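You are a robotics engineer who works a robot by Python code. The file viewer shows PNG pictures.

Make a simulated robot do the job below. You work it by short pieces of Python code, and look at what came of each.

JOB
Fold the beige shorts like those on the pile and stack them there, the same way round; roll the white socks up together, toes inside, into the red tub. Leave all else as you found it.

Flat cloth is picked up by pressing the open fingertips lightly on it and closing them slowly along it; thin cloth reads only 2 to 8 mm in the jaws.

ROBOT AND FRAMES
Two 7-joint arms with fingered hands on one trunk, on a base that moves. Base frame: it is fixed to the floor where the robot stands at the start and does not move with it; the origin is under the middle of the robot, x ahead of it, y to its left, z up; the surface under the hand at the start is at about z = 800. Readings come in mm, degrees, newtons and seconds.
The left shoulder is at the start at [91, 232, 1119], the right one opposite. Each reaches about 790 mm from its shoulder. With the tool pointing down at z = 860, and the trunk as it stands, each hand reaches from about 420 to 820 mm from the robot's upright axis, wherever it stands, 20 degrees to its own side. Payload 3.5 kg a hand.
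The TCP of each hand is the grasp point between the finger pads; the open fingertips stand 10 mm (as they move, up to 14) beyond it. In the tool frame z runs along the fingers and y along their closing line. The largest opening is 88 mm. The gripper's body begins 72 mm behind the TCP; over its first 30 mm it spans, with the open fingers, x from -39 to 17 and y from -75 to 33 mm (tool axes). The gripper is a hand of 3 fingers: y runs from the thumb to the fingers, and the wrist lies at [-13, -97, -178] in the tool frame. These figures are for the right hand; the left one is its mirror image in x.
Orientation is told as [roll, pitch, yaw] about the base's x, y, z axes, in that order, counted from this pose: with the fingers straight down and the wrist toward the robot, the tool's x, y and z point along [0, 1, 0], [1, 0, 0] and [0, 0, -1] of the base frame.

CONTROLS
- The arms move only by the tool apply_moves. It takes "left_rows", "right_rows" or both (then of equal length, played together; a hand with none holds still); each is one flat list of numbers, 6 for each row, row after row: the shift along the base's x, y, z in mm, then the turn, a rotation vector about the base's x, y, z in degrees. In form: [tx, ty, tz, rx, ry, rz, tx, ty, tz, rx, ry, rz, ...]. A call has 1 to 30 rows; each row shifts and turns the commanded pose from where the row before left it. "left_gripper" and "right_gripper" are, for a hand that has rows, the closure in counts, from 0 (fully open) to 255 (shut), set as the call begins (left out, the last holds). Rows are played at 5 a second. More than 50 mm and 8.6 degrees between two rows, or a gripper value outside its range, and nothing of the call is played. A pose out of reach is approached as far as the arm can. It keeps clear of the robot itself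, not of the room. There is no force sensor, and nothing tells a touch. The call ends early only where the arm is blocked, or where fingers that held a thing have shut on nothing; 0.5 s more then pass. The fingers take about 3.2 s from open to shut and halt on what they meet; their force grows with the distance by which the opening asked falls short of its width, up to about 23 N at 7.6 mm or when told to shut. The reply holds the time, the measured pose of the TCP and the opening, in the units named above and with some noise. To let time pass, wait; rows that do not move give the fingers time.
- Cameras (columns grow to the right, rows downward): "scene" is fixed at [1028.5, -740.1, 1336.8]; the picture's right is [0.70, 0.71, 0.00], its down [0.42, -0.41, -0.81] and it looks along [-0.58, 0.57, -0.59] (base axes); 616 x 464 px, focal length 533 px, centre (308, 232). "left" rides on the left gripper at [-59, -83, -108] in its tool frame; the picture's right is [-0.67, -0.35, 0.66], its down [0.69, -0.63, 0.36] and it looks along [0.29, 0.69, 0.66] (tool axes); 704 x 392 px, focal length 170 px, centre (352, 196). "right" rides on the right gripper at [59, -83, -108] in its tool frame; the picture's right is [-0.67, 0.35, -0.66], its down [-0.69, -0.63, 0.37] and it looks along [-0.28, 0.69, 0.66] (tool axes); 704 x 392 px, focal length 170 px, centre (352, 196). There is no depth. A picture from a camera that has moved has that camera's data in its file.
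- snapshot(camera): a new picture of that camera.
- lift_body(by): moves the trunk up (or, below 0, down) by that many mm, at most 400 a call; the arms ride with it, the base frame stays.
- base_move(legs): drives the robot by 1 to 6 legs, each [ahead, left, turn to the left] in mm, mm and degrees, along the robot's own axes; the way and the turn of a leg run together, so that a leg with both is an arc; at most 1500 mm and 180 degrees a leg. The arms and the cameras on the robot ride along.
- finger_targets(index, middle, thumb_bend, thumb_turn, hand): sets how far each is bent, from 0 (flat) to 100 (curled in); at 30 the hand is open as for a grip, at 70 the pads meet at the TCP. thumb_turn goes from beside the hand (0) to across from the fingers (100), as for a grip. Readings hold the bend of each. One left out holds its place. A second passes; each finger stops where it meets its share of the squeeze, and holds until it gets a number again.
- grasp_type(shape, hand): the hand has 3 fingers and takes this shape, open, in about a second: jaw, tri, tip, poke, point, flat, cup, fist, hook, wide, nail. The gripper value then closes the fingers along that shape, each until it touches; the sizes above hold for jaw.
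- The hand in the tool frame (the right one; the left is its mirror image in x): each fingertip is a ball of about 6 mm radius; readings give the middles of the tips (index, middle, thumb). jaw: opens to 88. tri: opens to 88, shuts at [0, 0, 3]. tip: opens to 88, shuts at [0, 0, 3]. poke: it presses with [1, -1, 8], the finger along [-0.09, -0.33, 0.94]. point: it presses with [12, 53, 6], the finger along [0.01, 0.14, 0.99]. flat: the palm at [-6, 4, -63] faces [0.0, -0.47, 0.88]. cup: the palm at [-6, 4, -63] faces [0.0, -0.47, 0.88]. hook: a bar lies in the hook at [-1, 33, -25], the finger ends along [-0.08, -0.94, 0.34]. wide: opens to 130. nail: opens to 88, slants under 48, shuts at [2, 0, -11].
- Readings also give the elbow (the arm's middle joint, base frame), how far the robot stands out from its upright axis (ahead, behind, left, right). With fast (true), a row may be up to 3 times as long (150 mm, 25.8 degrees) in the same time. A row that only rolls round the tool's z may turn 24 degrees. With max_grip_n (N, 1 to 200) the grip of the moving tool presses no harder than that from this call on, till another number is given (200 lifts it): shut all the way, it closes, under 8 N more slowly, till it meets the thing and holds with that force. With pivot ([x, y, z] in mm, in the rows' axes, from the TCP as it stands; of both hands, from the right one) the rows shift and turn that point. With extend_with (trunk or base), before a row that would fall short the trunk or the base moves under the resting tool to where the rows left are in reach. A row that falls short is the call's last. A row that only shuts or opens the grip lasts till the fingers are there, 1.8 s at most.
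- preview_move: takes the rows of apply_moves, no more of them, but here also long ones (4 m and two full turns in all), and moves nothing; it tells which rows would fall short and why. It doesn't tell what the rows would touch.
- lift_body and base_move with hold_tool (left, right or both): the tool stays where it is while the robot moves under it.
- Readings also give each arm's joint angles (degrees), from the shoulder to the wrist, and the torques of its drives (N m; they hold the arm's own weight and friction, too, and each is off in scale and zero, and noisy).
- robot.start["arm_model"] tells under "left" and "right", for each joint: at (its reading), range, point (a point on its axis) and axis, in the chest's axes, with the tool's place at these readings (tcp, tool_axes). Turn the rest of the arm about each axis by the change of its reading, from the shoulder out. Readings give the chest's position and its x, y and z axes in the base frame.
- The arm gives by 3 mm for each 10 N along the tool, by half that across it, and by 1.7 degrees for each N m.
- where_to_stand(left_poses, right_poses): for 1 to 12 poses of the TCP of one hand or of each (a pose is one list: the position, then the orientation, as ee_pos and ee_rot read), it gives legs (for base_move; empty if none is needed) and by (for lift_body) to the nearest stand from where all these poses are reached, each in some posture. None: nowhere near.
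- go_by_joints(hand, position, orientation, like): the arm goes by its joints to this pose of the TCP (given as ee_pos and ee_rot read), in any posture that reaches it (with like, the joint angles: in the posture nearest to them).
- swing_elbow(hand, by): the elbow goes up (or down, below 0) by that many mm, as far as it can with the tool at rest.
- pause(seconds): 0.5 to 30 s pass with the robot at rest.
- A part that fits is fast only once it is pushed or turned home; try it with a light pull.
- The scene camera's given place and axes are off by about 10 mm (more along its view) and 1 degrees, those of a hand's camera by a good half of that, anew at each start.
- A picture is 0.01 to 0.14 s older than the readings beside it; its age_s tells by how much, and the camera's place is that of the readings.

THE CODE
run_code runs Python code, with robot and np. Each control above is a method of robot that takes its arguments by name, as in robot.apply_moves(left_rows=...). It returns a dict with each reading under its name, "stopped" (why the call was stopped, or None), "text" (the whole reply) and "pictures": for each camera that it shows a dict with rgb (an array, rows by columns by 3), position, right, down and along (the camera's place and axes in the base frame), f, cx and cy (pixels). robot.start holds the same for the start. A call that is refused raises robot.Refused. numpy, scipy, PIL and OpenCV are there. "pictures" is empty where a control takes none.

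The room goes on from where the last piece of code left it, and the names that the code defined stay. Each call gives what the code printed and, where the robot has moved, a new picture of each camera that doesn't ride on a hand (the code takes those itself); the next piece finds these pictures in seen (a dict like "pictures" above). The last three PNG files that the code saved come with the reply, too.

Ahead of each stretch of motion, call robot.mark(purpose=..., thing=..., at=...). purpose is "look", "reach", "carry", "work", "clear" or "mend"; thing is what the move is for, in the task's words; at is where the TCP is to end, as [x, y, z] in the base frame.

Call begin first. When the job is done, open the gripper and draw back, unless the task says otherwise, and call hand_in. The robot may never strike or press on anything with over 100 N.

Request:
begin()

```text
The code runs in /workdir/runs/start0.
time_s: 0.0
left_ee_pos: [560.5, 18.8, 1025.4]
left_ee_rot: [0.0, 0.0, 0.0]
left_finger_gap: 87.6
left_shape: jaw
left_bend: [30.0, 30.0, 30.0, 97.0]
left_fingertips: [[-5.3, 48.8, 1.9], [9.3, 49.4, 2.6], [-0.2, -49.9, 0.9]]
left_joint angles: [111.1, 44.0, -77.2, 98.1, 99.4, -98.6, 110.9]
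left_joint torques: [14.83, 3.52, 4.12, -3.66, -0.12, 0.04, 0.07]
left_elbow: [372.0, 306.0, 1202.0]
right_ee_pos: [374.1, -417.1, 931.0]
right_ee_rot: [0.1, 0.1, 0.1]
right_finger_gap: 87.6
right_shape: jaw
right_bend: [30.0, 30.0, 30.0, 97.0]
right_fingertips: [[4.1, 48.5, 2.4], [-9.5, 50.2, 2.0], [0.5, -50.3, 1.5]]
right_joint angles: [32.1, 137.6, -50.9, 136.2, 73.1, -15.6, 60.5]
right_joint torques: [3.29, 7.49, 3.46, -1.71, 0.02, 0.26, -0.01]
right_elbow: [62.0, -462.0, 1303.0]
trunk travel left (down, up): [-184.0, 271.0]
robot x, y, heading: [-0.3, -0.5, 0.2]
stands out: [620.0, 230.0, 360.0, 540.0]
chest position: [31.6, -1.3, 1104.1]
chest axes: [[0.9806, 0.0002, -0.1959], [0.0, 1.0, 0.0012], [0.1959, -0.0012, 0.9806]]
at 0 s; pictures: scene
```

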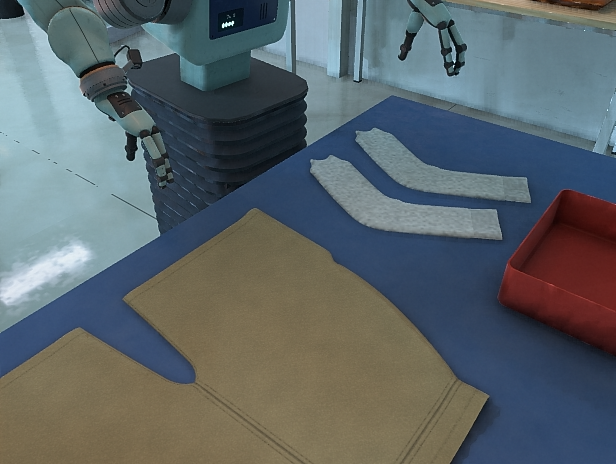

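```python
from PIL import Image
import json
print(robot.start.keys())
print({k:v for k,v in robot.start.items() if k not in ('pictures',)})
P={}
for c in ['scene','left','right']:
    r=robot.snapshot(camera=c)
    p=r['pictures'][c]; P[c]=p
    print(c,{k:v for k,v in p.items() if k!='rgb'})
    im=Image.fromarray(p['rgb']); im=im.resize((im.width*2,im.height*2),Image.LANCZOS); im.save(f'{c}0.png')
```

```text
dict_keys(['stopped', 'text', 'time_s', 'left_ee_pos', 'left_ee_rot', 'left_finger_gap', 'left_shape', 'left_bend', 'left_fingertips', 'left_joint angles', 'left_joint torques', 'left_elbow', 'right_ee_pos', 'right_ee_rot', 'right_finger_gap', 'right_shape', 'right_bend', 'right_fingertips', 'right_joint angles', 'right_joint torques', 'right_elbow', 'trunk travel left (down, up)', 'robot x, y, heading', 'stands out', 'chest position', 'chest axes', 'pictures', 'arm_model'])
{'stopped': None, 'text': 'time_s: 0.0\nleft_ee_pos: [560.5, 18.8, 1025.4]\nleft_ee_rot: [0.0, 0.0, 0.0]\nleft_finger_gap: 87.6\nleft_shape: jaw\nleft_bend: [30.0, 30.0, 30.0, 97.0]\nleft_fingertips: [[-5.3, 48.8, 1.9], [9.3, 49.4, 2.6], [-0.2, -49.9, 0.9]]\nleft_joint angles: [111.1, 44.0, -77.2, 98.1, 99.4, -98.6, 110.9]\nleft_joint torques: [14.83, 3.52, 4.12, -3.66, -0.12, 0.04, 0.07]\nleft_elbow: [372.0, 306.0, 1202.0]\nright_ee_pos: [374.1, -417.1, 931.0]\nright_ee_rot: [0.1, 0.1, 0.1]\nright_finger_gap: 87.6\nright_shape: jaw\nright_bend: [30.0, 30.0, 30.0, 97.0]\nright_fingertips: [[4.1, 48.5, 2.4], [-9.5, 50.2, 2.0], [0.5, -50.3, 1.5]]\nright_joint angles: [32.1, 137.6, -50.9, 136.2, 73.1, -15.6, 60.5]\nright_joint torques: [3.29, 7.49, 3.46, -1.71, 0.02, 0.26, -0.01]\nright_elbow: [62.0, -462.0, 1303.0]\ntrunk travel left (down, up): [-184.0, 271.0]\nrobot x, y, heading: [-0.3, -0.5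, 0.2]\nstands out: [620.0, 230.0, 360.0, 540.0]\nchest position: [31.6, -1.3, 1104.1]\nchest axes: [[0.9806, 0.0002, -0.1959], [0.0, 1.0, 0.0012], [0.1959, -0.0012, 0.9806]]', 'time_s': 0.0, 'left_ee_pos': [560.5, 18.8, 1025.4], 'left_ee_rot': [0.0, 0.0, 0.0], 'left_finger_gap': 87.6, 'left_shape': 'jaw', 'left_bend': [30.0, 30.0, 30.0, 97.0], 'left_fingertips': [[-5.3, 48.8, 1.9], [9.3, 49.4, 2.6], [-0.2, -49.9, 0.9]], 'left_joint angles': [111.1, 44.0, -77.2, 98.1, 99.4, -98.6, 110.9], 'left_joint torques': [14.83, 3.52, 4.12, -3.66, -0.12, 0.04, 0.07], 'left_elbow': [372.0, 306.0, 1202.0], 'right_ee_pos': [374.1, -417.1, 931.0], 'right_ee_rot': [0.1, 0.1, 0.1], 'right_finger_gap': 87.6, 'right_shape': 'jaw', 'right_bend': [30.0, 30.0, 30.0, 97.0], 'right_fingertips': [[4.1, 48.5, 2.4], [-9.5, 50.2, 2.0], [0.5, -50.3, 1.5]], 'right_joint angles': [32.1, 137.6, -50.9, 136.2, 73.1, -15.6, 60.5], 'right_joint torques': [3.29, 7.49, 3.46, -1.71, 0.02, 0.26, -0.01], 'right_elbow': [62.0, -462.0, 1303.0], 'trunk travel left (down, up)': [-184.0, 271.0], 'robot x, y, heading': [-0.3, -0.5, 0.2], 'stands out': [620.0, 230.0, 360.0, 540.0], 'chest position': [31.6, -1.3, 1104.1], 'chest axes': [[0.9806, 0.0002, -0.1959], [0.0, 1.0, 0.0012], [0.1959, -0.0012, 0.9806]], 'arm_model': {'left': {'at': [111.07, 43.97, -77.25, 98.08, 99.36, -98.56, 110.86], 'range': [[-66.0, 170.0], [-23.0, 147.0], [-147.0, 147.0], [2.0, 144.0], [-164.0, 164.0], [-164.0, 164.0], [-172.0, 172.0]], 'point': [[36.5, 174.3, 0.5], [55.0, 233.7, 26.4], [130.1, 264.1, 66.3], [315.0, 307.8, 162.1], [359.3, 224.2, 177.8], [400.2, 34.2, 183.6], [441.3, 34.2, 147.1]], 'axis': [[0.0007, -0.9557, -0.2944], [-0.3624, -0.2746, 0.8907], [-0.8317, -0.336, -0.442], [0.4463, 0.0689, -0.8922], [-0.2101, 0.9772, -0.0296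], [-0.9112, 0.3076, -0.2741], [-0.7482, 0.0009, 0.6634]], 'slides': [False, False, False, False, False, False, False], 'tcp': [530.4, 21.3, 28.5], 'tool_axes': [[-0.0002, 1.0, -0.0017], [0.9802, 0.0005, 0.1983], [0.1983, -0.0016, -0.9801]]}, 'right': {'at': [32.14, 137.62, -50.85, 136.24, 73.09, -15.57, 60.54], 'range': [[-66.0, 170.0], [-23.0, 147.0], [-147.0, 147.0], [2.0, 144.0], [-164.0, 164.0], [-164.0, 164.0], [-172.0, 172.0]], 'point': [[36.4, -171.7, 0.9], [47.0, -238.2, 3.9], [22.4, -301.1, 64.0], [-9.1, -460.6, 201.1], [78.3, -465.8, 162.0], [236.2, -427.8, 55.2], [277.3, -427.7, 18.7]], 'axis': [[-0.0011, -0.955, 0.2966], [-0.8453, -0.1576, -0.5106], [-0.2717, -0.6961, 0.6646], [0.365, 0.5644, 0.7404], [0.8121, 0.1959, -0.5497], [0.8753, -0.4243, 0.232], [0.7479, 0.0012, -0.6638]], 'slides': [False, False, False, False, False, False, False], 'tcp': [366.3, -414.9, -100.0], 'tool_axes': [[-0.0018, 1.0, -0.0002], [0.9802, 0.0018, 0.1979], [0.1979, 0.0001, -0.9802]]}}}
scene {'position': array([1028.5, -740.1, 1336.8]), 'right': array([0.6995, 0.7146, 0.    ]), 'down': array([ 0.4197, -0.4108, -0.8094]), 'along': array([-0.5784,  0.5662, -0.5872]), 'f': 532.8, 'cx': 308.0, 'cy': 232.0, 'age_s': 0.076}
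left {'position': array([ 477.7,  -40. , 1133.1]), 'right': array([-0.3488, -0.669 , -0.6563]), 'down': array([-0.6296,  0.686 , -0.3649]), 'along': array([ 0.6943,  0.2859, -0.6605]), 'f': 169.5, 'cx': 352.0, 'cy': 196.0, 'age_s': 0.079}
right {'position': array([ 291.5, -357.6, 1039.1]), 'right': array([ 0.3497, -0.6715,  0.6533]), 'down': array([-0.6291, -0.6851, -0.3674]), 'along': array([ 0.6942, -0.2825, -0.6619]), 'f': 169.5, 'cx': 352.0, 'cy': 196.0, 'age_s': 0.086}
at 0 s; pictures: scene0.png, left0.png, right0.png
```

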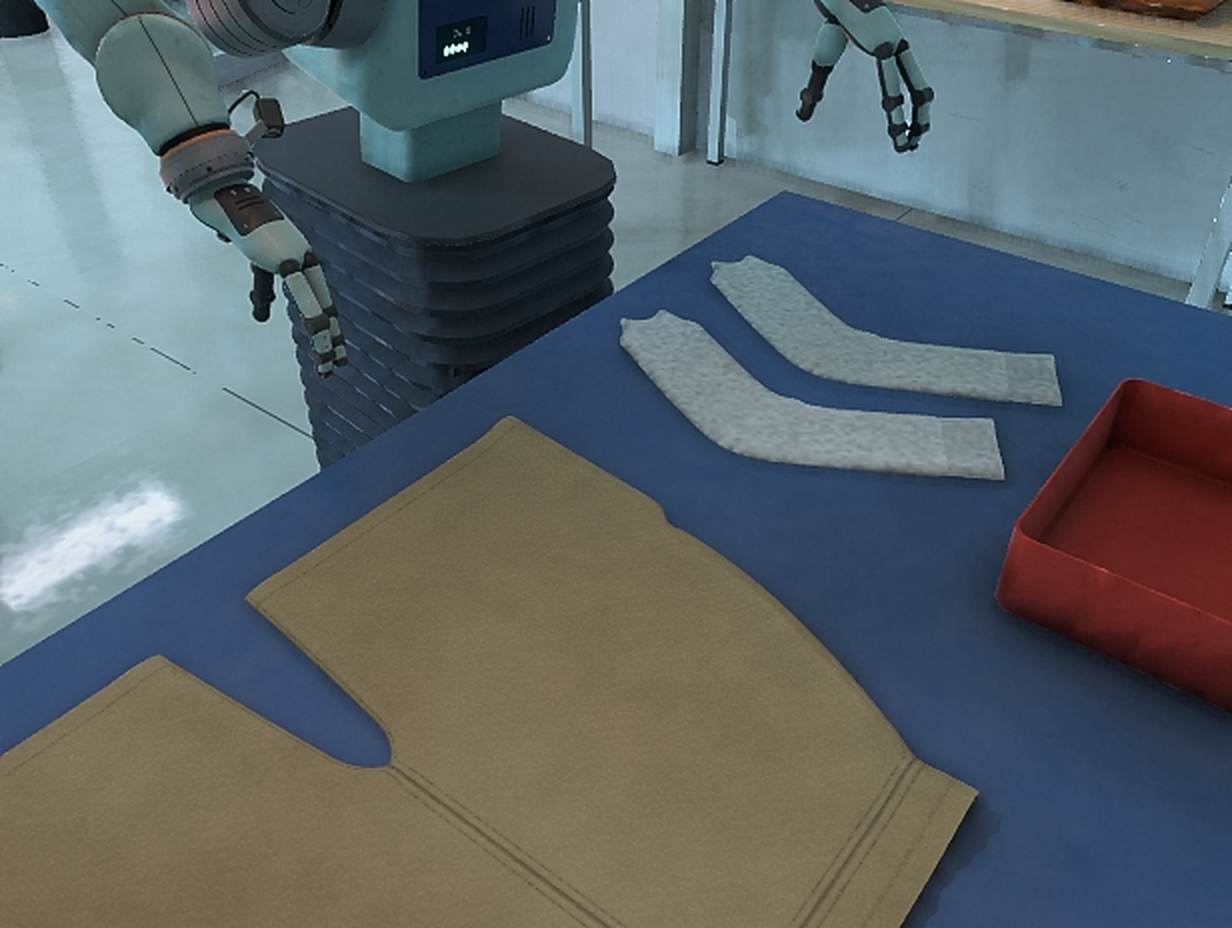

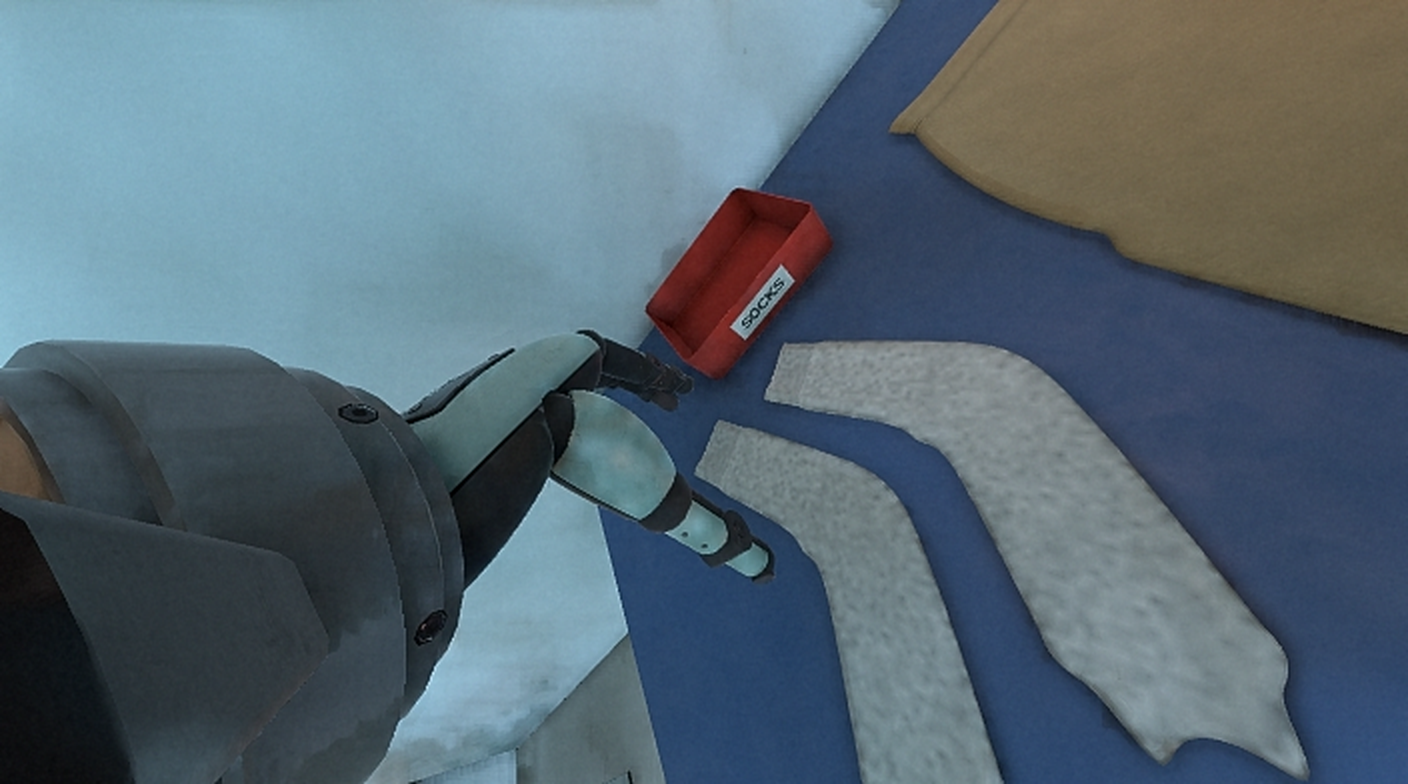

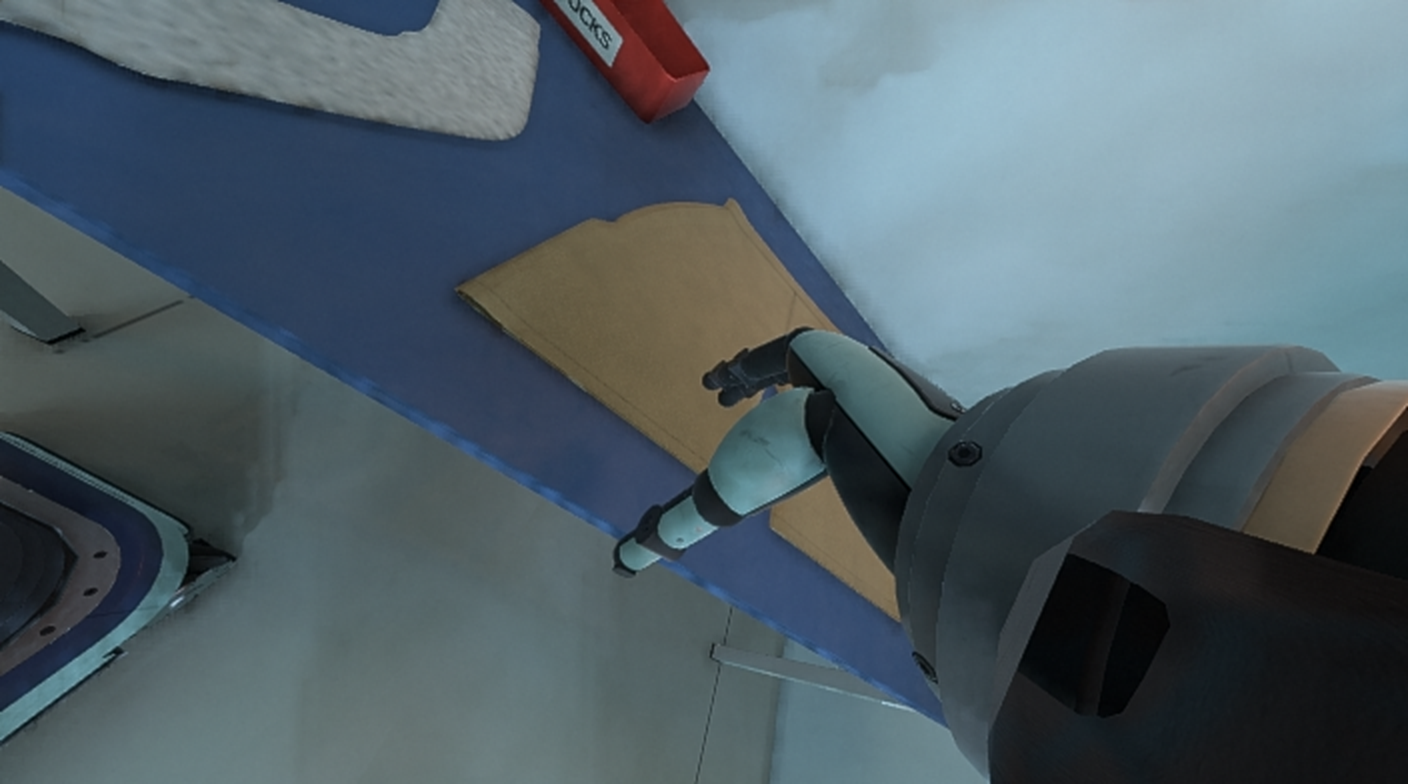

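```python
import cv2
from scipy.spatial.transform import Rotation as Rot
def ray(p,u,v):
    return p['along']+p['right']*(u-p['cx'])/p['f']+p['down']*(v-p['cy'])/p['f']
def bp(p,u,v,z=800):
    d=ray(p,u,v); t=(z-p['position'][2])/d[2]; return p['position']+t*d
def proj(p,X):
    X=np.asarray(X,float)-p['position']
    w=X@p['along']
    return np.stack([p['cx']+p['f']*(X@p['right'])/w,p['cy']+p['f']*(X@p['down'])/w],-1),w
def topview(p,x0=250,x1=1150,y0=-1300,y1=500,s=0.8,z=800,grid=100):
    # up = +x, left=+y
    H=int((x1-x0)*s);W=int((y1-y0)*s)
    xs=x1-(np.arange(H)+.5)/s; ys=y1-(np.arange(W)+.5)/s
    X=np.stack([*np.meshgrid(xs,ys,indexing='ij'),np.full((H,W),z)],-1)
    uv,w=proj(p,X)
    uv[w<=1]=-10
    im=cv2.remap(p['rgb'],uv[...,0].astype('f4')-.5,uv[...,1].astype('f4')-.5,cv2.INTER_CUBIC)
    im=np.ascontiguousarray(im)
    if grid:
        ov=im.copy()
        for x in range(int(np.ceil(x0/grid))*grid,int(x1)+1,grid):
            r=int((x1-x)*s); cv2.line(ov,(0,r),(W,r),(255,255,0),1); cv2.putText(im,str(x),(2,r-2),0,.4,(255,255,255),1); cv2.putText(ov,str(x),(2,r-2),0,.4,(255,255,255),1)
        for y in range(int(np.ceil(y0/grid))*grid,int(y1)+1,grid):
            c=int((y1-y)*s); cv2.line(ov,(c,0),(c,H),(255,255,0),1); cv2.putText(im,str(y),(c+2,12),0,.4,(255,255,255),1); cv2.putText(ov,str(y),(c+2,12),0,.4,(255,255,255),1)
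        im=cv2.addWeighted(im,.7,ov,.3,0)
    return im
def save(im,n): Image.fromarray(im).save(n)
for c in P: save(topview(P[c]),f'top_{c}.png')
```

```text
at 0 s; pictures: top_scene.png, top_left.png, top_right.png
```

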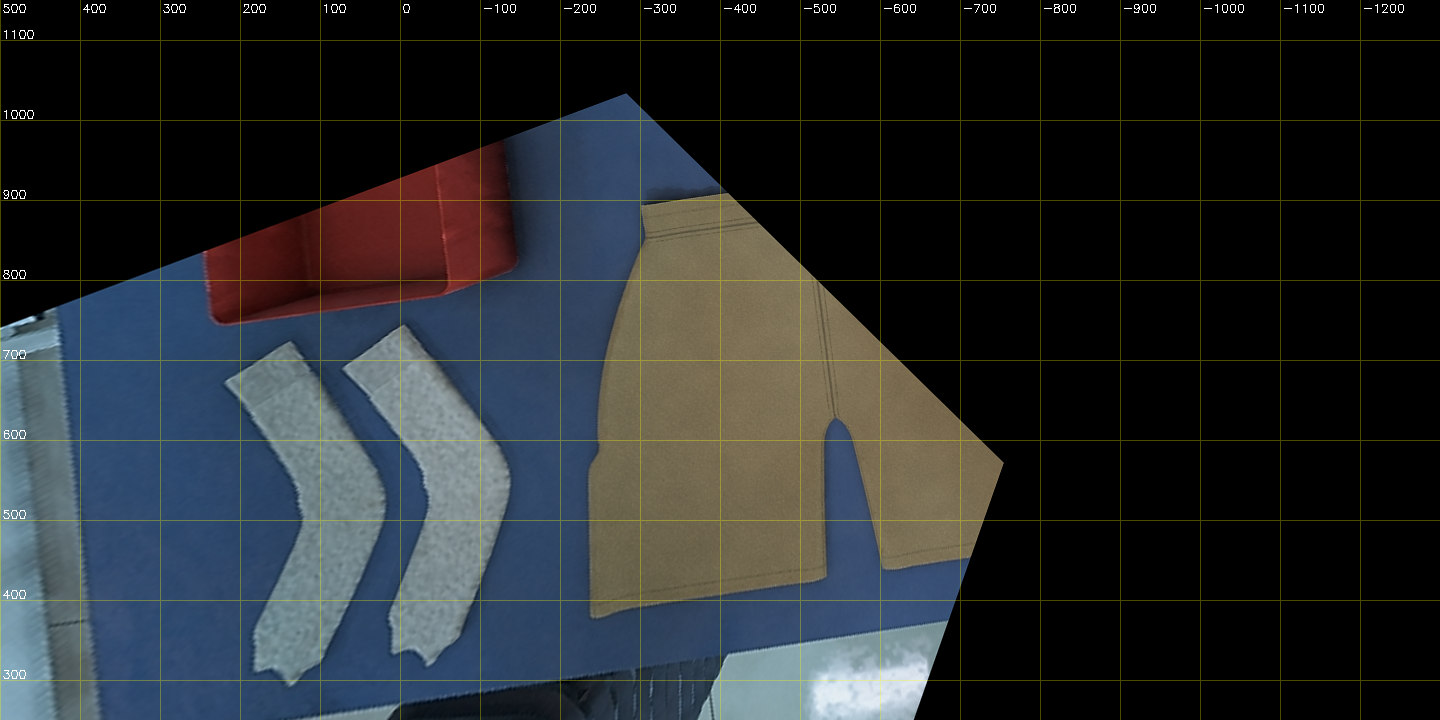

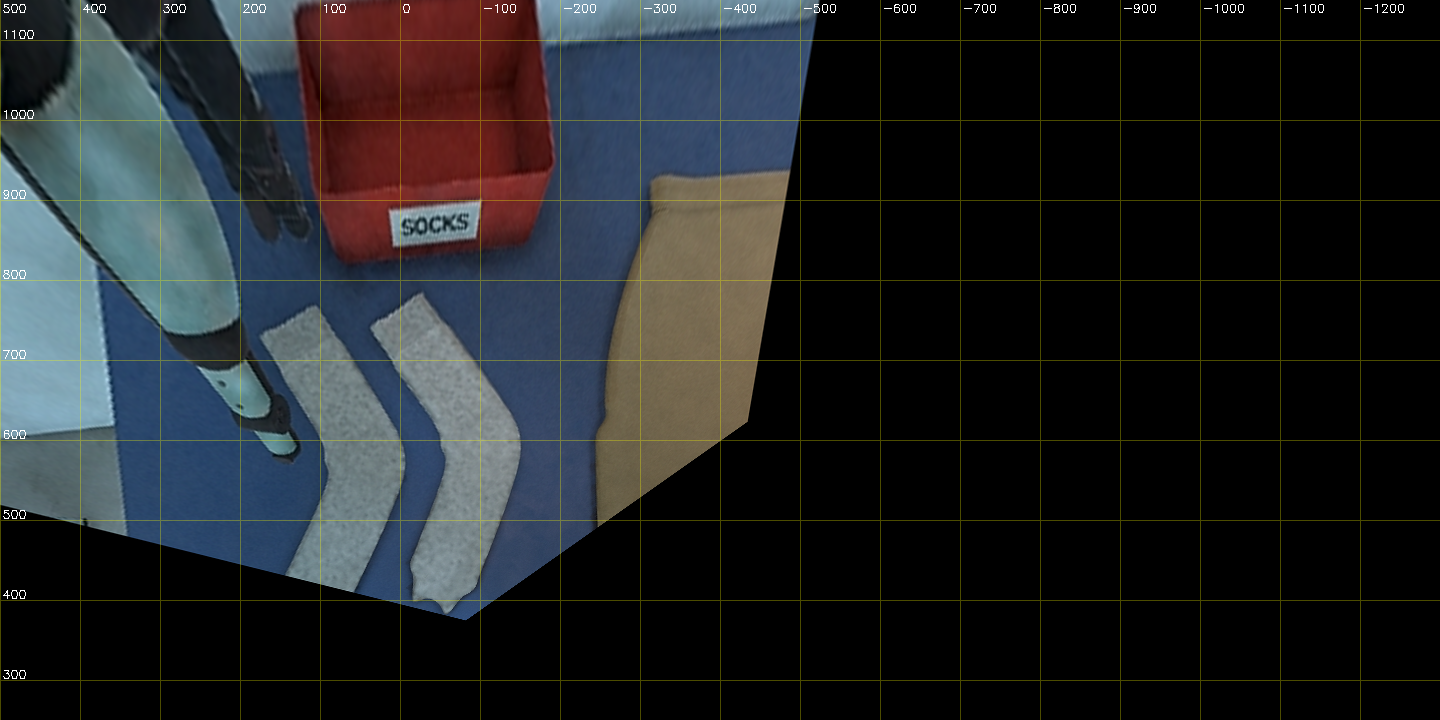

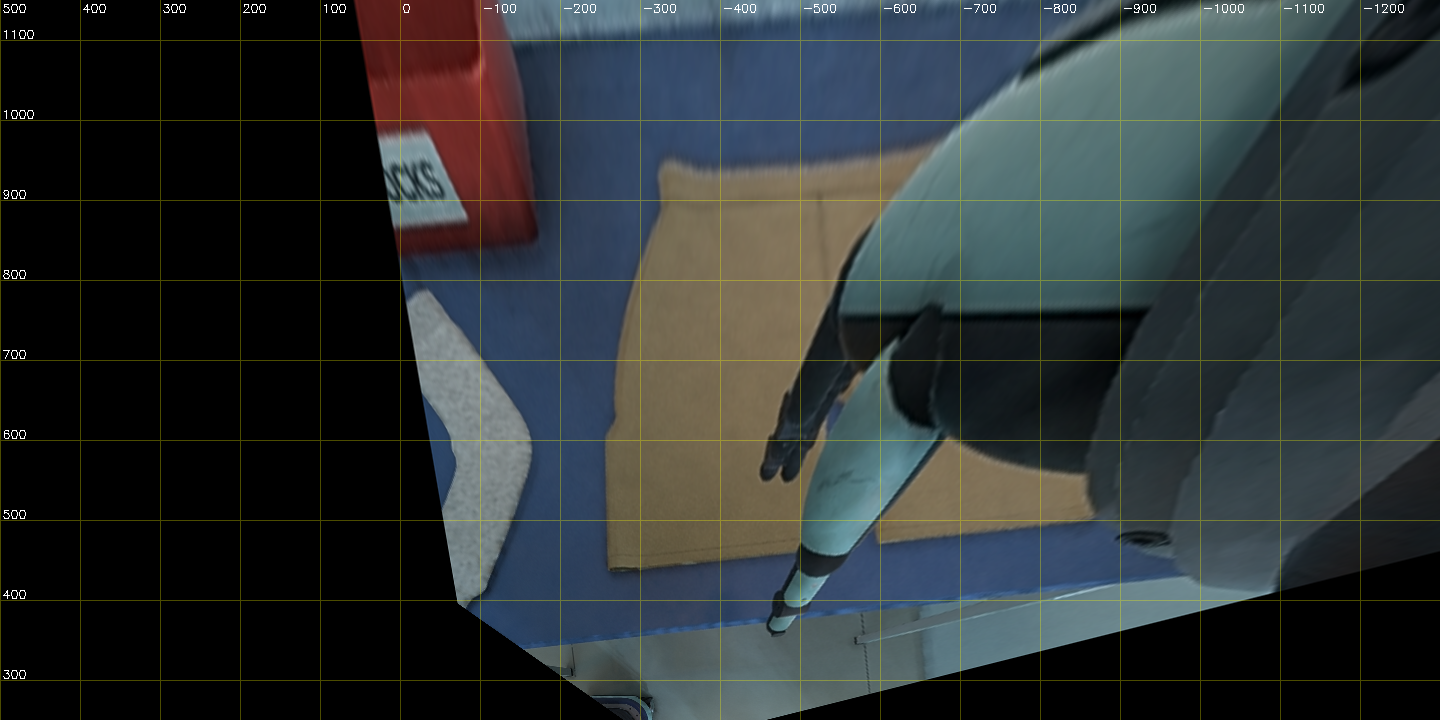

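```python
R0=np.array([[0,1,0],[1,0,0],[0,0,-1.]]).T
def Rof(rot): return Rot.from_euler('xyz',rot,degrees=True).as_matrix()@R0
def tips(r,h):
    return np.array(r[h+'_ee_pos'])+np.array(r[h+'_fingertips'])@Rof(r[h+'_ee_rot']).T
def crop(p,u0,v0,u1,v1,k=6,pts=None,step=10):
    im=cv2.resize(p['rgb'][v0:v1,u0:u1],None,fx=k,fy=k,interpolation=cv2.INTER_CUBIC)
    im=np.ascontiguousarray(im)
    if step:
        for u in range((u0//step+1)*step,u1,step):
            cv2.line(im,((u-u0)*k,0),((u-u0)*k,6),(255,255,0),1)
            if u%(2*step)==0: cv2.putText(im,str(u),((u-u0)*k-10,18),0,.4,(255,255,0),1)
        for v in range((v0//step+1)*step,v1,step):
            cv2.line(im,(0,(v-v0)*k),(6,(v-v0)*k),(255,255,0),1)
            if v%(2*step)==0: cv2.putText(im,str(v),(8,(v-v0)*k+4),0,.4,(255,255,0),1)
    if pts is not None:
        for q in pts: cv2.circle(im,(int((q[0]-u0)*k),int((q[1]-v0)*k)),3,(255,0,0),-1)
    return im
r0=robot.start
for h in ['left','right']:
    print(h,tips(r0,h),proj(P['scene'],tips(r0,h))[0],proj(P[h],tips(r0,h))[0])
a=crop(P['scene'],380,0,480,100,7,proj(P['scene'],tips(r0,'left'))[0])
b=crop(P['scene'],100,110,200,210,7,proj(P['scene'],tips(r0,'right'))[0])
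save(np.hstack([a,b]),'a.png')
a=crop(P['left'],300,160,420,310,6,proj(P['left'],tips(r0,'left'))[0])
b=crop(P['right'],285,160,405,310,6,proj(P['right'],tips(r0,'right'))[0])
save(np.hstack([a,b]),'b.png')
```

```text
left [[ 609.3   13.5 1023.5]
 [ 609.9   28.1 1022.8]
 [ 510.6   18.6 1024.5]] [[461.1919872   87.15175334]
 [466.42295197  85.34915055]
 [413.03816664  70.69596521]] [[342.75796175 190.16751287]
 [334.24956078 199.4358133 ]
 [383.35728022 286.00377403]]
right [[ 422.58851283 -412.9111827   928.52251472]
 [ 424.312902   -426.5088712   928.89581001]
 [ 323.79665953 -416.68517798  929.58866725]] [[177.43671344 191.97722355]
 [170.00257954 195.68737676]
 [139.89155868 168.41965954]] [[362.12639774 192.27861482]
 [371.02467734 199.80656437]
 [320.75127157 287.73240963]]
at 0 s; pictures: a.png, b.png
```

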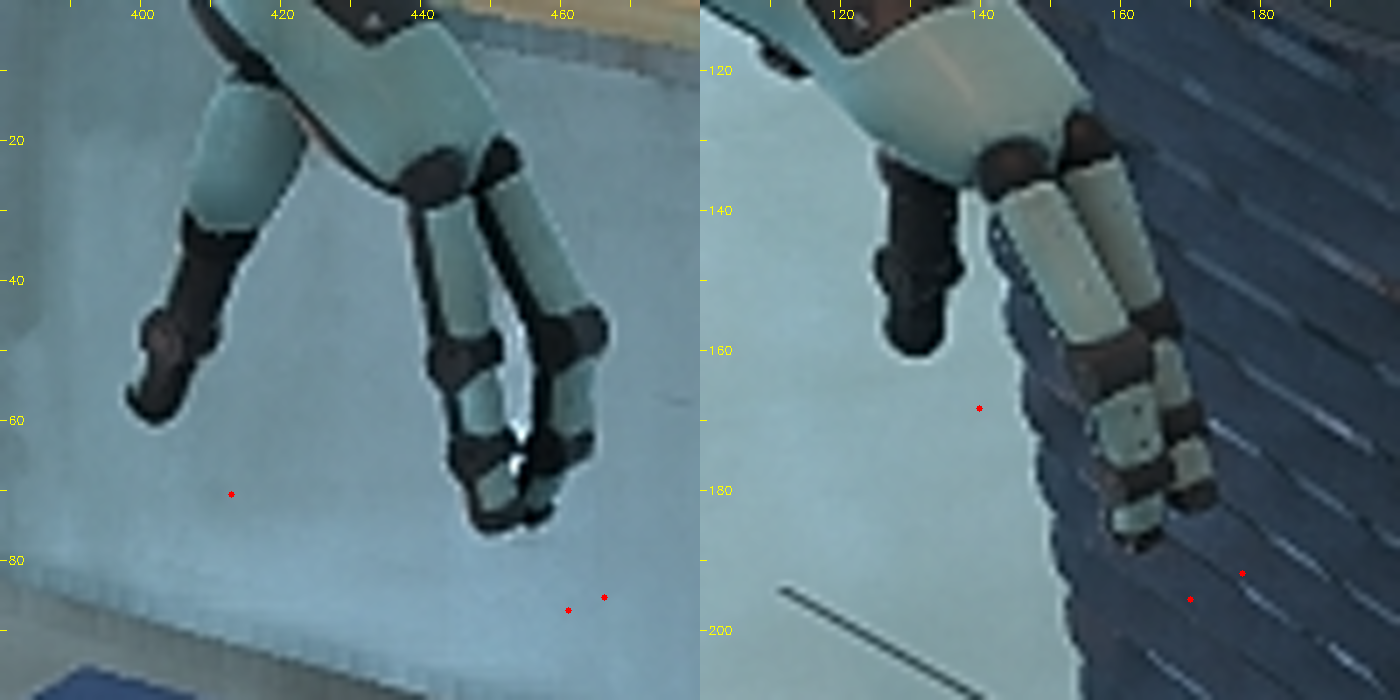

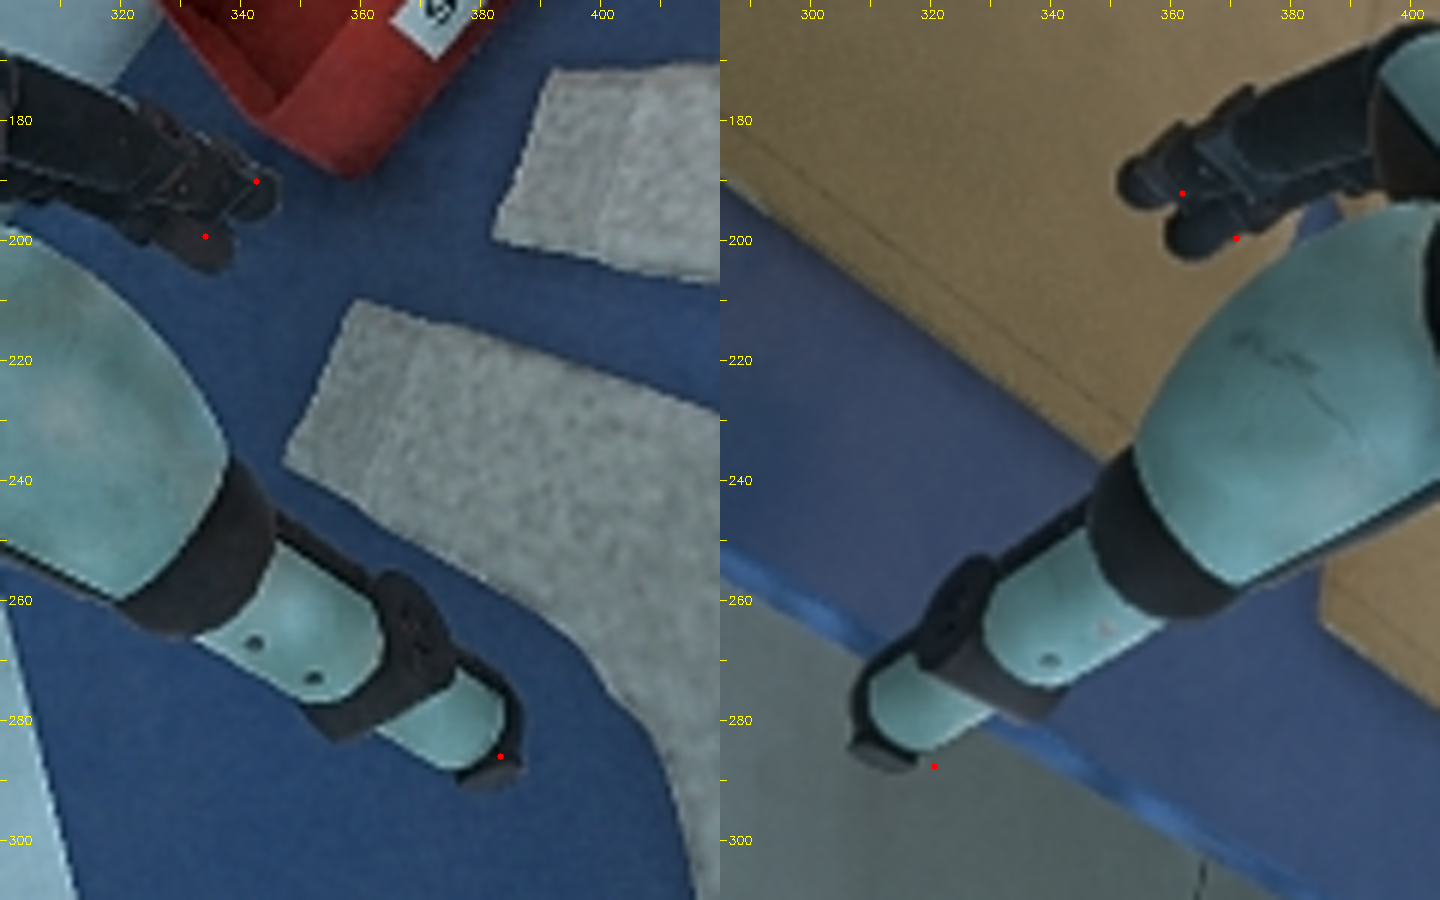

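```python
save(crop(P['scene'],220,80,580,330,4),'a.png')
save(crop(P['left'],310,30,680,392,3),'b.png')
save(crop(P['right'],140,0,470,320,3),'c.png')
```

```text
at 0 s; pictures: a.png, b.png, c.png
```

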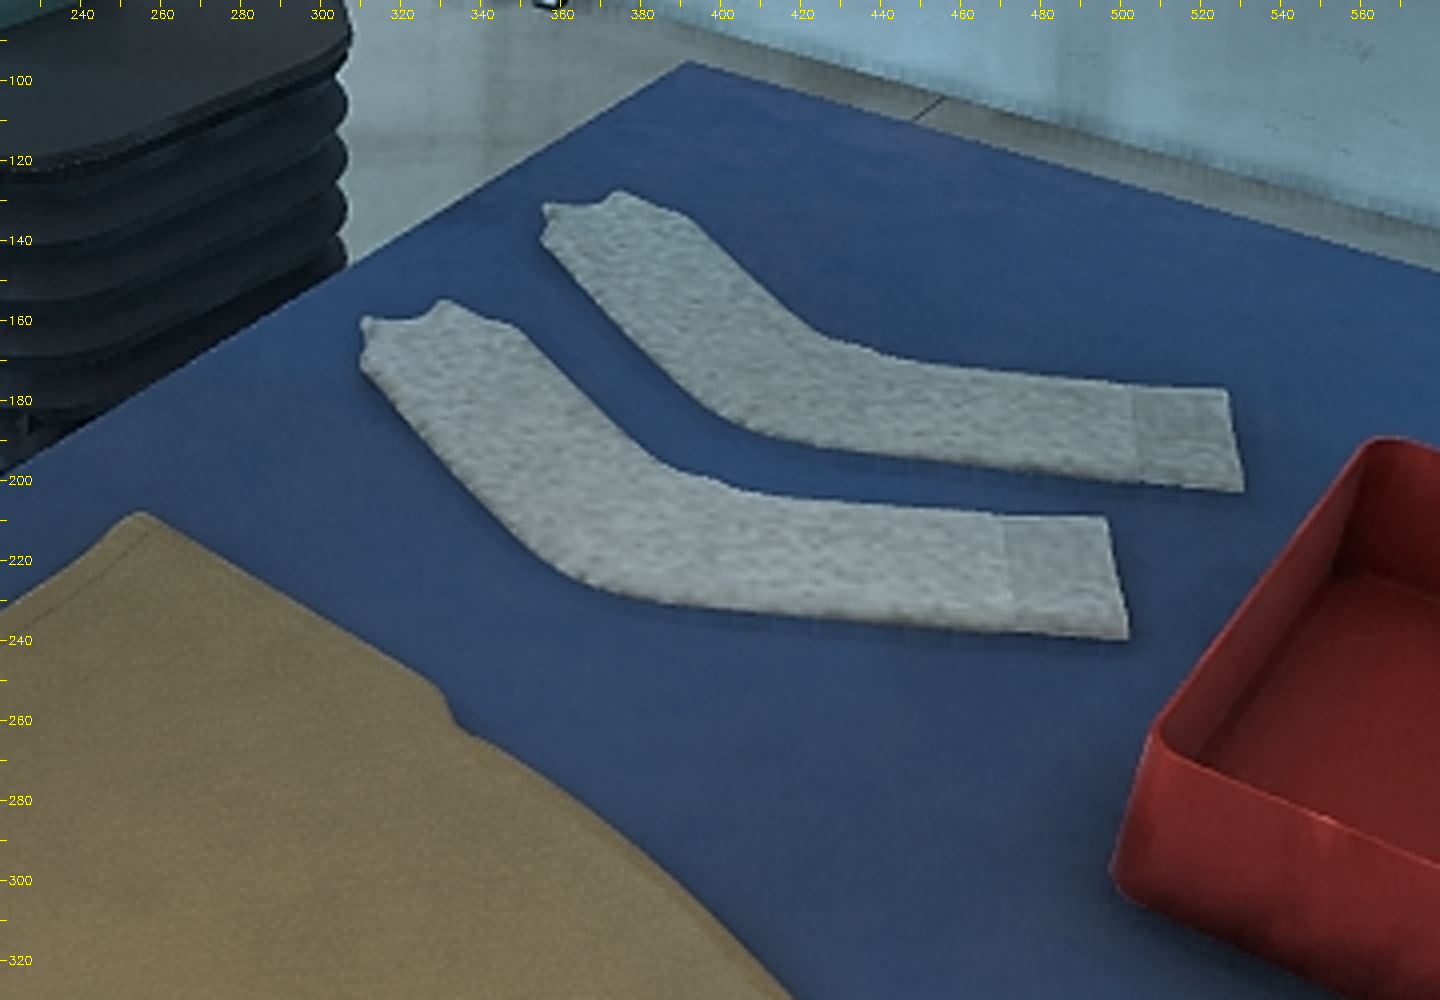

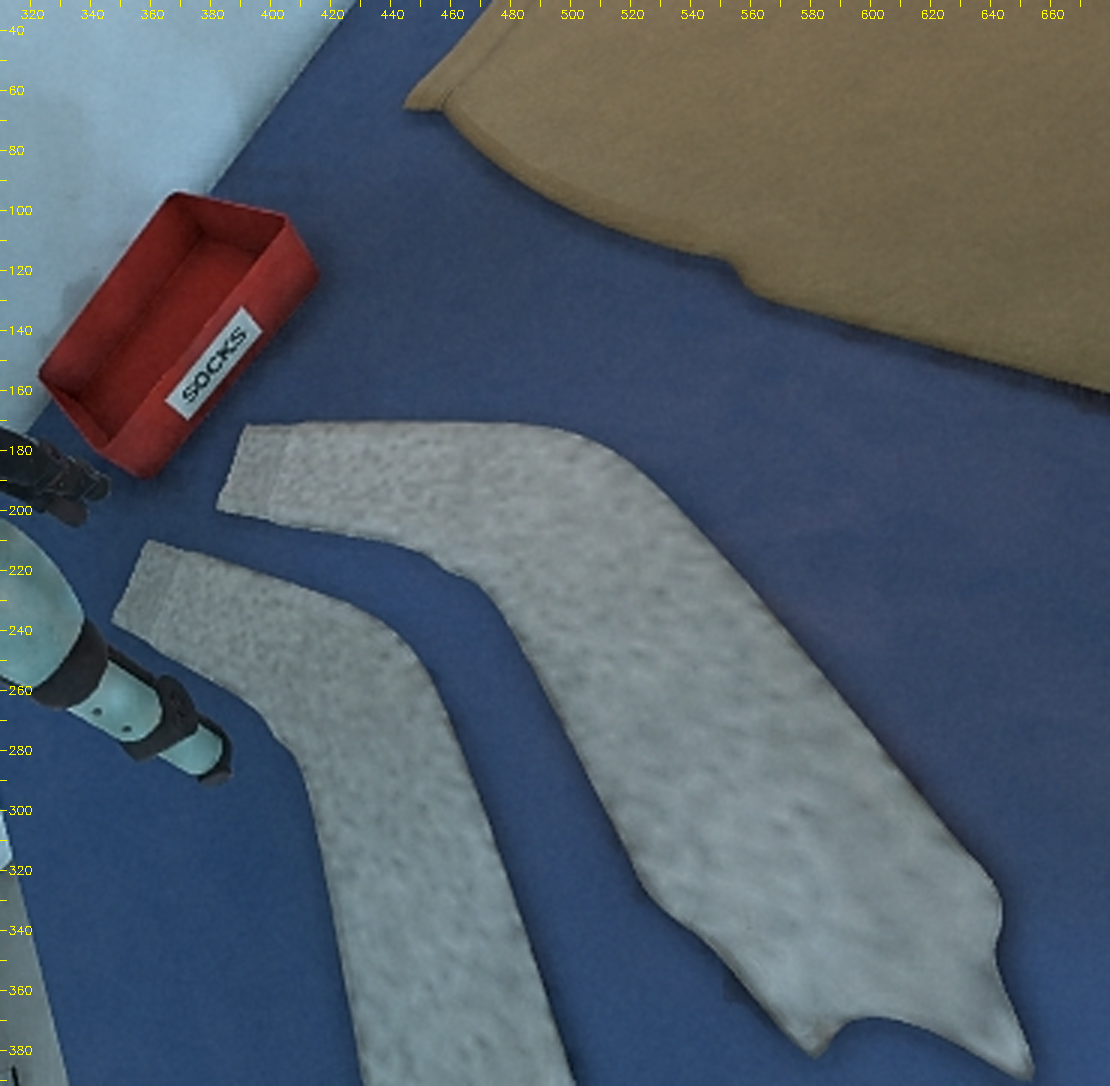

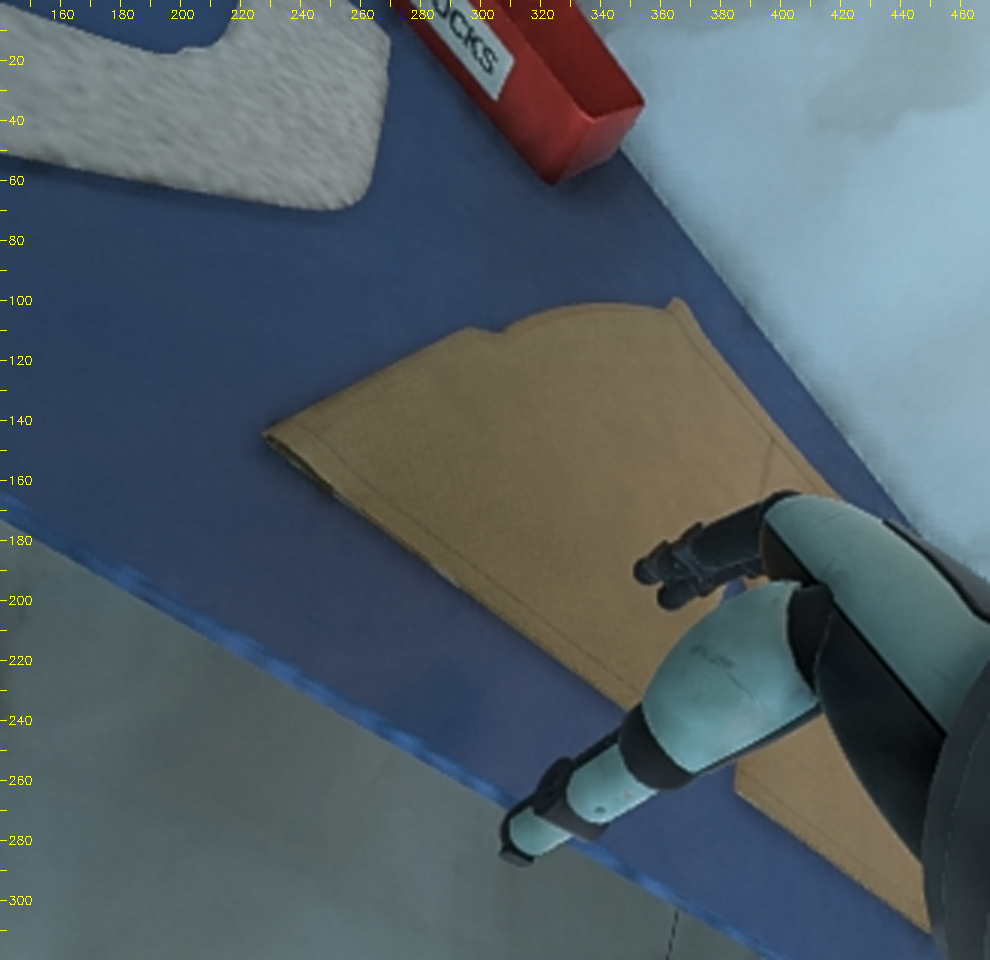

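```python
from scipy.optimize import least_squares
def corr(p,d):
    # d: 3 shift (cam axes), 3 rot deg (cam axes)
    A=np.stack([p['right'],p['down'],p['along']],1)
    A2=A@Rot.from_rotvec(d[3:6],degrees=True).as_matrix()
    q=dict(p); q['position']=p['position']+A@d[:3]; q['right'],q['down'],q['along']=A2.T
    return q
S,L,Rr=P['scene'],P['left'],P['right']
obs=[ # name, height over table (None free), obs
 ('c1',4,[('scene',S,502.2,239.8),('left',L,392,171.5),('right',Rr,270,13)]),
 ('c2',4,[('scene',S,496.5,209),('left',L,382,199.7)]),
 ('c3',4,[('scene',S,531,203),('left',L,359,210)]),
 ('c4',4,[('scene',S,526.8,177),('left',L,347,237.3)]),
 ('t1',None,[('scene',S,310.7,159),('left',L,654,389)]),
 ('t2',None,[('scene',S,330.5,154.7),('left',L,581.5,382)]),
 ('w',None,[('scene',S,489,396.5),('left',L,444.5,66),('right',Rr,365.5,99)]),
 ('hem',8,[('scene',S,254.5,208),('right',Rr,227,144)]),
 ('hem3',6,[('scene',S,79,327.5),('right',Rr,385,263.5)]),
 ('notch',6,[('scene',S,334,261),('left',L,552,117),('right',Rr,306,111)]),
 ('tubA',None,[('scene',S,509,264),('left',L,405.5,101.5),('right',Rr,336,40)]),
 ('tubB',None,[('scene',S,564,190.5),('left',L,344.5,181)]),
]
known=[('scene',S,tips(r0,'left'),[(451,72.5),(456,71.3),(402.3,57)]),
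       ('scene',S,tips(r0,'right'),[(170,180),(162.3,185.3),(130.7,157.3)]),
       ('left',L,tips(r0,'left'),[(342,192.3),(334.7,201),(381,286)]),
       ('right',Rr,tips(r0,'right'),[(355.5,190.3),(364,199),(313,283)])]
CI={'scene':0,'left':1,'right':2}
def solve(obs,known,verbose=True):
    def res(x):
        D=x[:18].reshape(3,6); zt=x[18]; X=x[19:].reshape(-1,3); o=[]
        o+=list(D[0]/[8,8,15,.8,.8,.8])+list(D[1]/[4,4,6,.6,.6,.6])+list(D[2]/[4,4,6,.6,.6,.6])+[(zt-800)/10]
        for (n,h,ob),Xi in zip(obs,X):
            if h is not None: o.append((Xi[2]-zt-h)/3)
            for c,p,u,v in ob: o+=list((proj(corr(p,D[CI[c]]),Xi)[0]-[u,v])/(1.0))
        for c,p,Xs,uv in known: o+=list(((proj(corr(p,D[CI[c]]),Xs)[0]-np.array(uv))/(1.0 if c=='scene' else 1.5)).ravel())
        return np.array(o)
    x0=np.r_[np.zeros(18),800,np.concatenate([bp(ob[0][1],ob[0][2],ob[0][3]) for n,h,ob in obs])]
    s=least_squares(res,x0,loss='soft_l1')
    cov=np.linalg.inv(s.jac.T@s.jac)
    if verbose:
        print(np.round(s.x[:18].reshape(3,6),2),'zt',s.x[18],np.sqrt(cov[18,18]),'cost',s.cost)
        for (n,h,ob),Xi in zip(obs,s.x[19:].reshape(-1,3)): print(n,Xi.round(1))
        print(np.round(s.fun,1))
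    return s.x[:18].reshape(3,6),s.x[18]
np.set_printoptions(suppress=True,precision=2,linewidth=160)
D,ZT=solve(obs,known)
def cam(c,p): return corr(p,D[CI[c]])
for c in P: save(topview(cam(c,P[c]),z=ZT+4),f'top_{c}.png')
```

```text
[[  1.57   4.39  -4.98  -1.12   0.74   0.77]
 [ -2.72  -2.24 -10.     0.48   1.11  -0.41]
 [  5.77   0.56  -6.58  -0.02   0.28  -0.43]] zt 802.7862621352117 2.1019645184195603 cost 15.325521083154907
c1 [780.2 -40.2 806.2]
c2 [732.2  26.4 809.2]
c3 [763.6  93.9 805.5]
c4 [720.3 162.3 809.3]
t1 [374.4 -67.4 806.2]
t2 [390.4 -25.9 805.8]
w [ 917.6 -328.   811. ]
hem [ 431.5 -265.6  811.6]
hem3 [ 472.3 -609.2  807. ]
notch [ 623.4 -271.2  807.6]
tubA [ 845.8 -174.5  875.1]
tubB [817.5  64.4 868.8]
[ 0.2  0.5 -0.3 -1.4  0.9  1.  -0.7 -0.6 -1.7  0.8  1.9 -0.7  1.4  0.1 -1.1 -0.   0.5 -0.7  0.3 -0.2  0.1 -0.2  0.1 -0.5 -0.4  0.1  0.8 -0.2  0.5 -0.3  0.3
 -0.4  0.  -0.2  0.  -0.2  0.8 -0.2  0.7 -0.4  0.3  0.2  0.1  0.   0.   0.2  0.   0.1  0.   0.2 -0.2 -0.2 -0.5 -0.7  1.   0.3  0.3 -0.  -0.   0.2 -0.6  0.6
 -0.   1.2  0.7 -0.4  0.3  0.2  0.4 -0.1 -0.1 -0.6 -0.1  0.4  0.3  0.3  0.5 -1.  -0.1  0.1 -0.3 -0.  -0.3  0.1 -0.1 -0.5  0.5 -0.3 -1.   0.4 -0.7 -1.1  0.2
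  0.1  0.3  1.  -0.4  1.  -0.2 -1.7  0.2  1.   0.3  0.1 -0.2 -1. ]
at 0 s; pictures: top_scene.png, top_left.png, top_right.png
```

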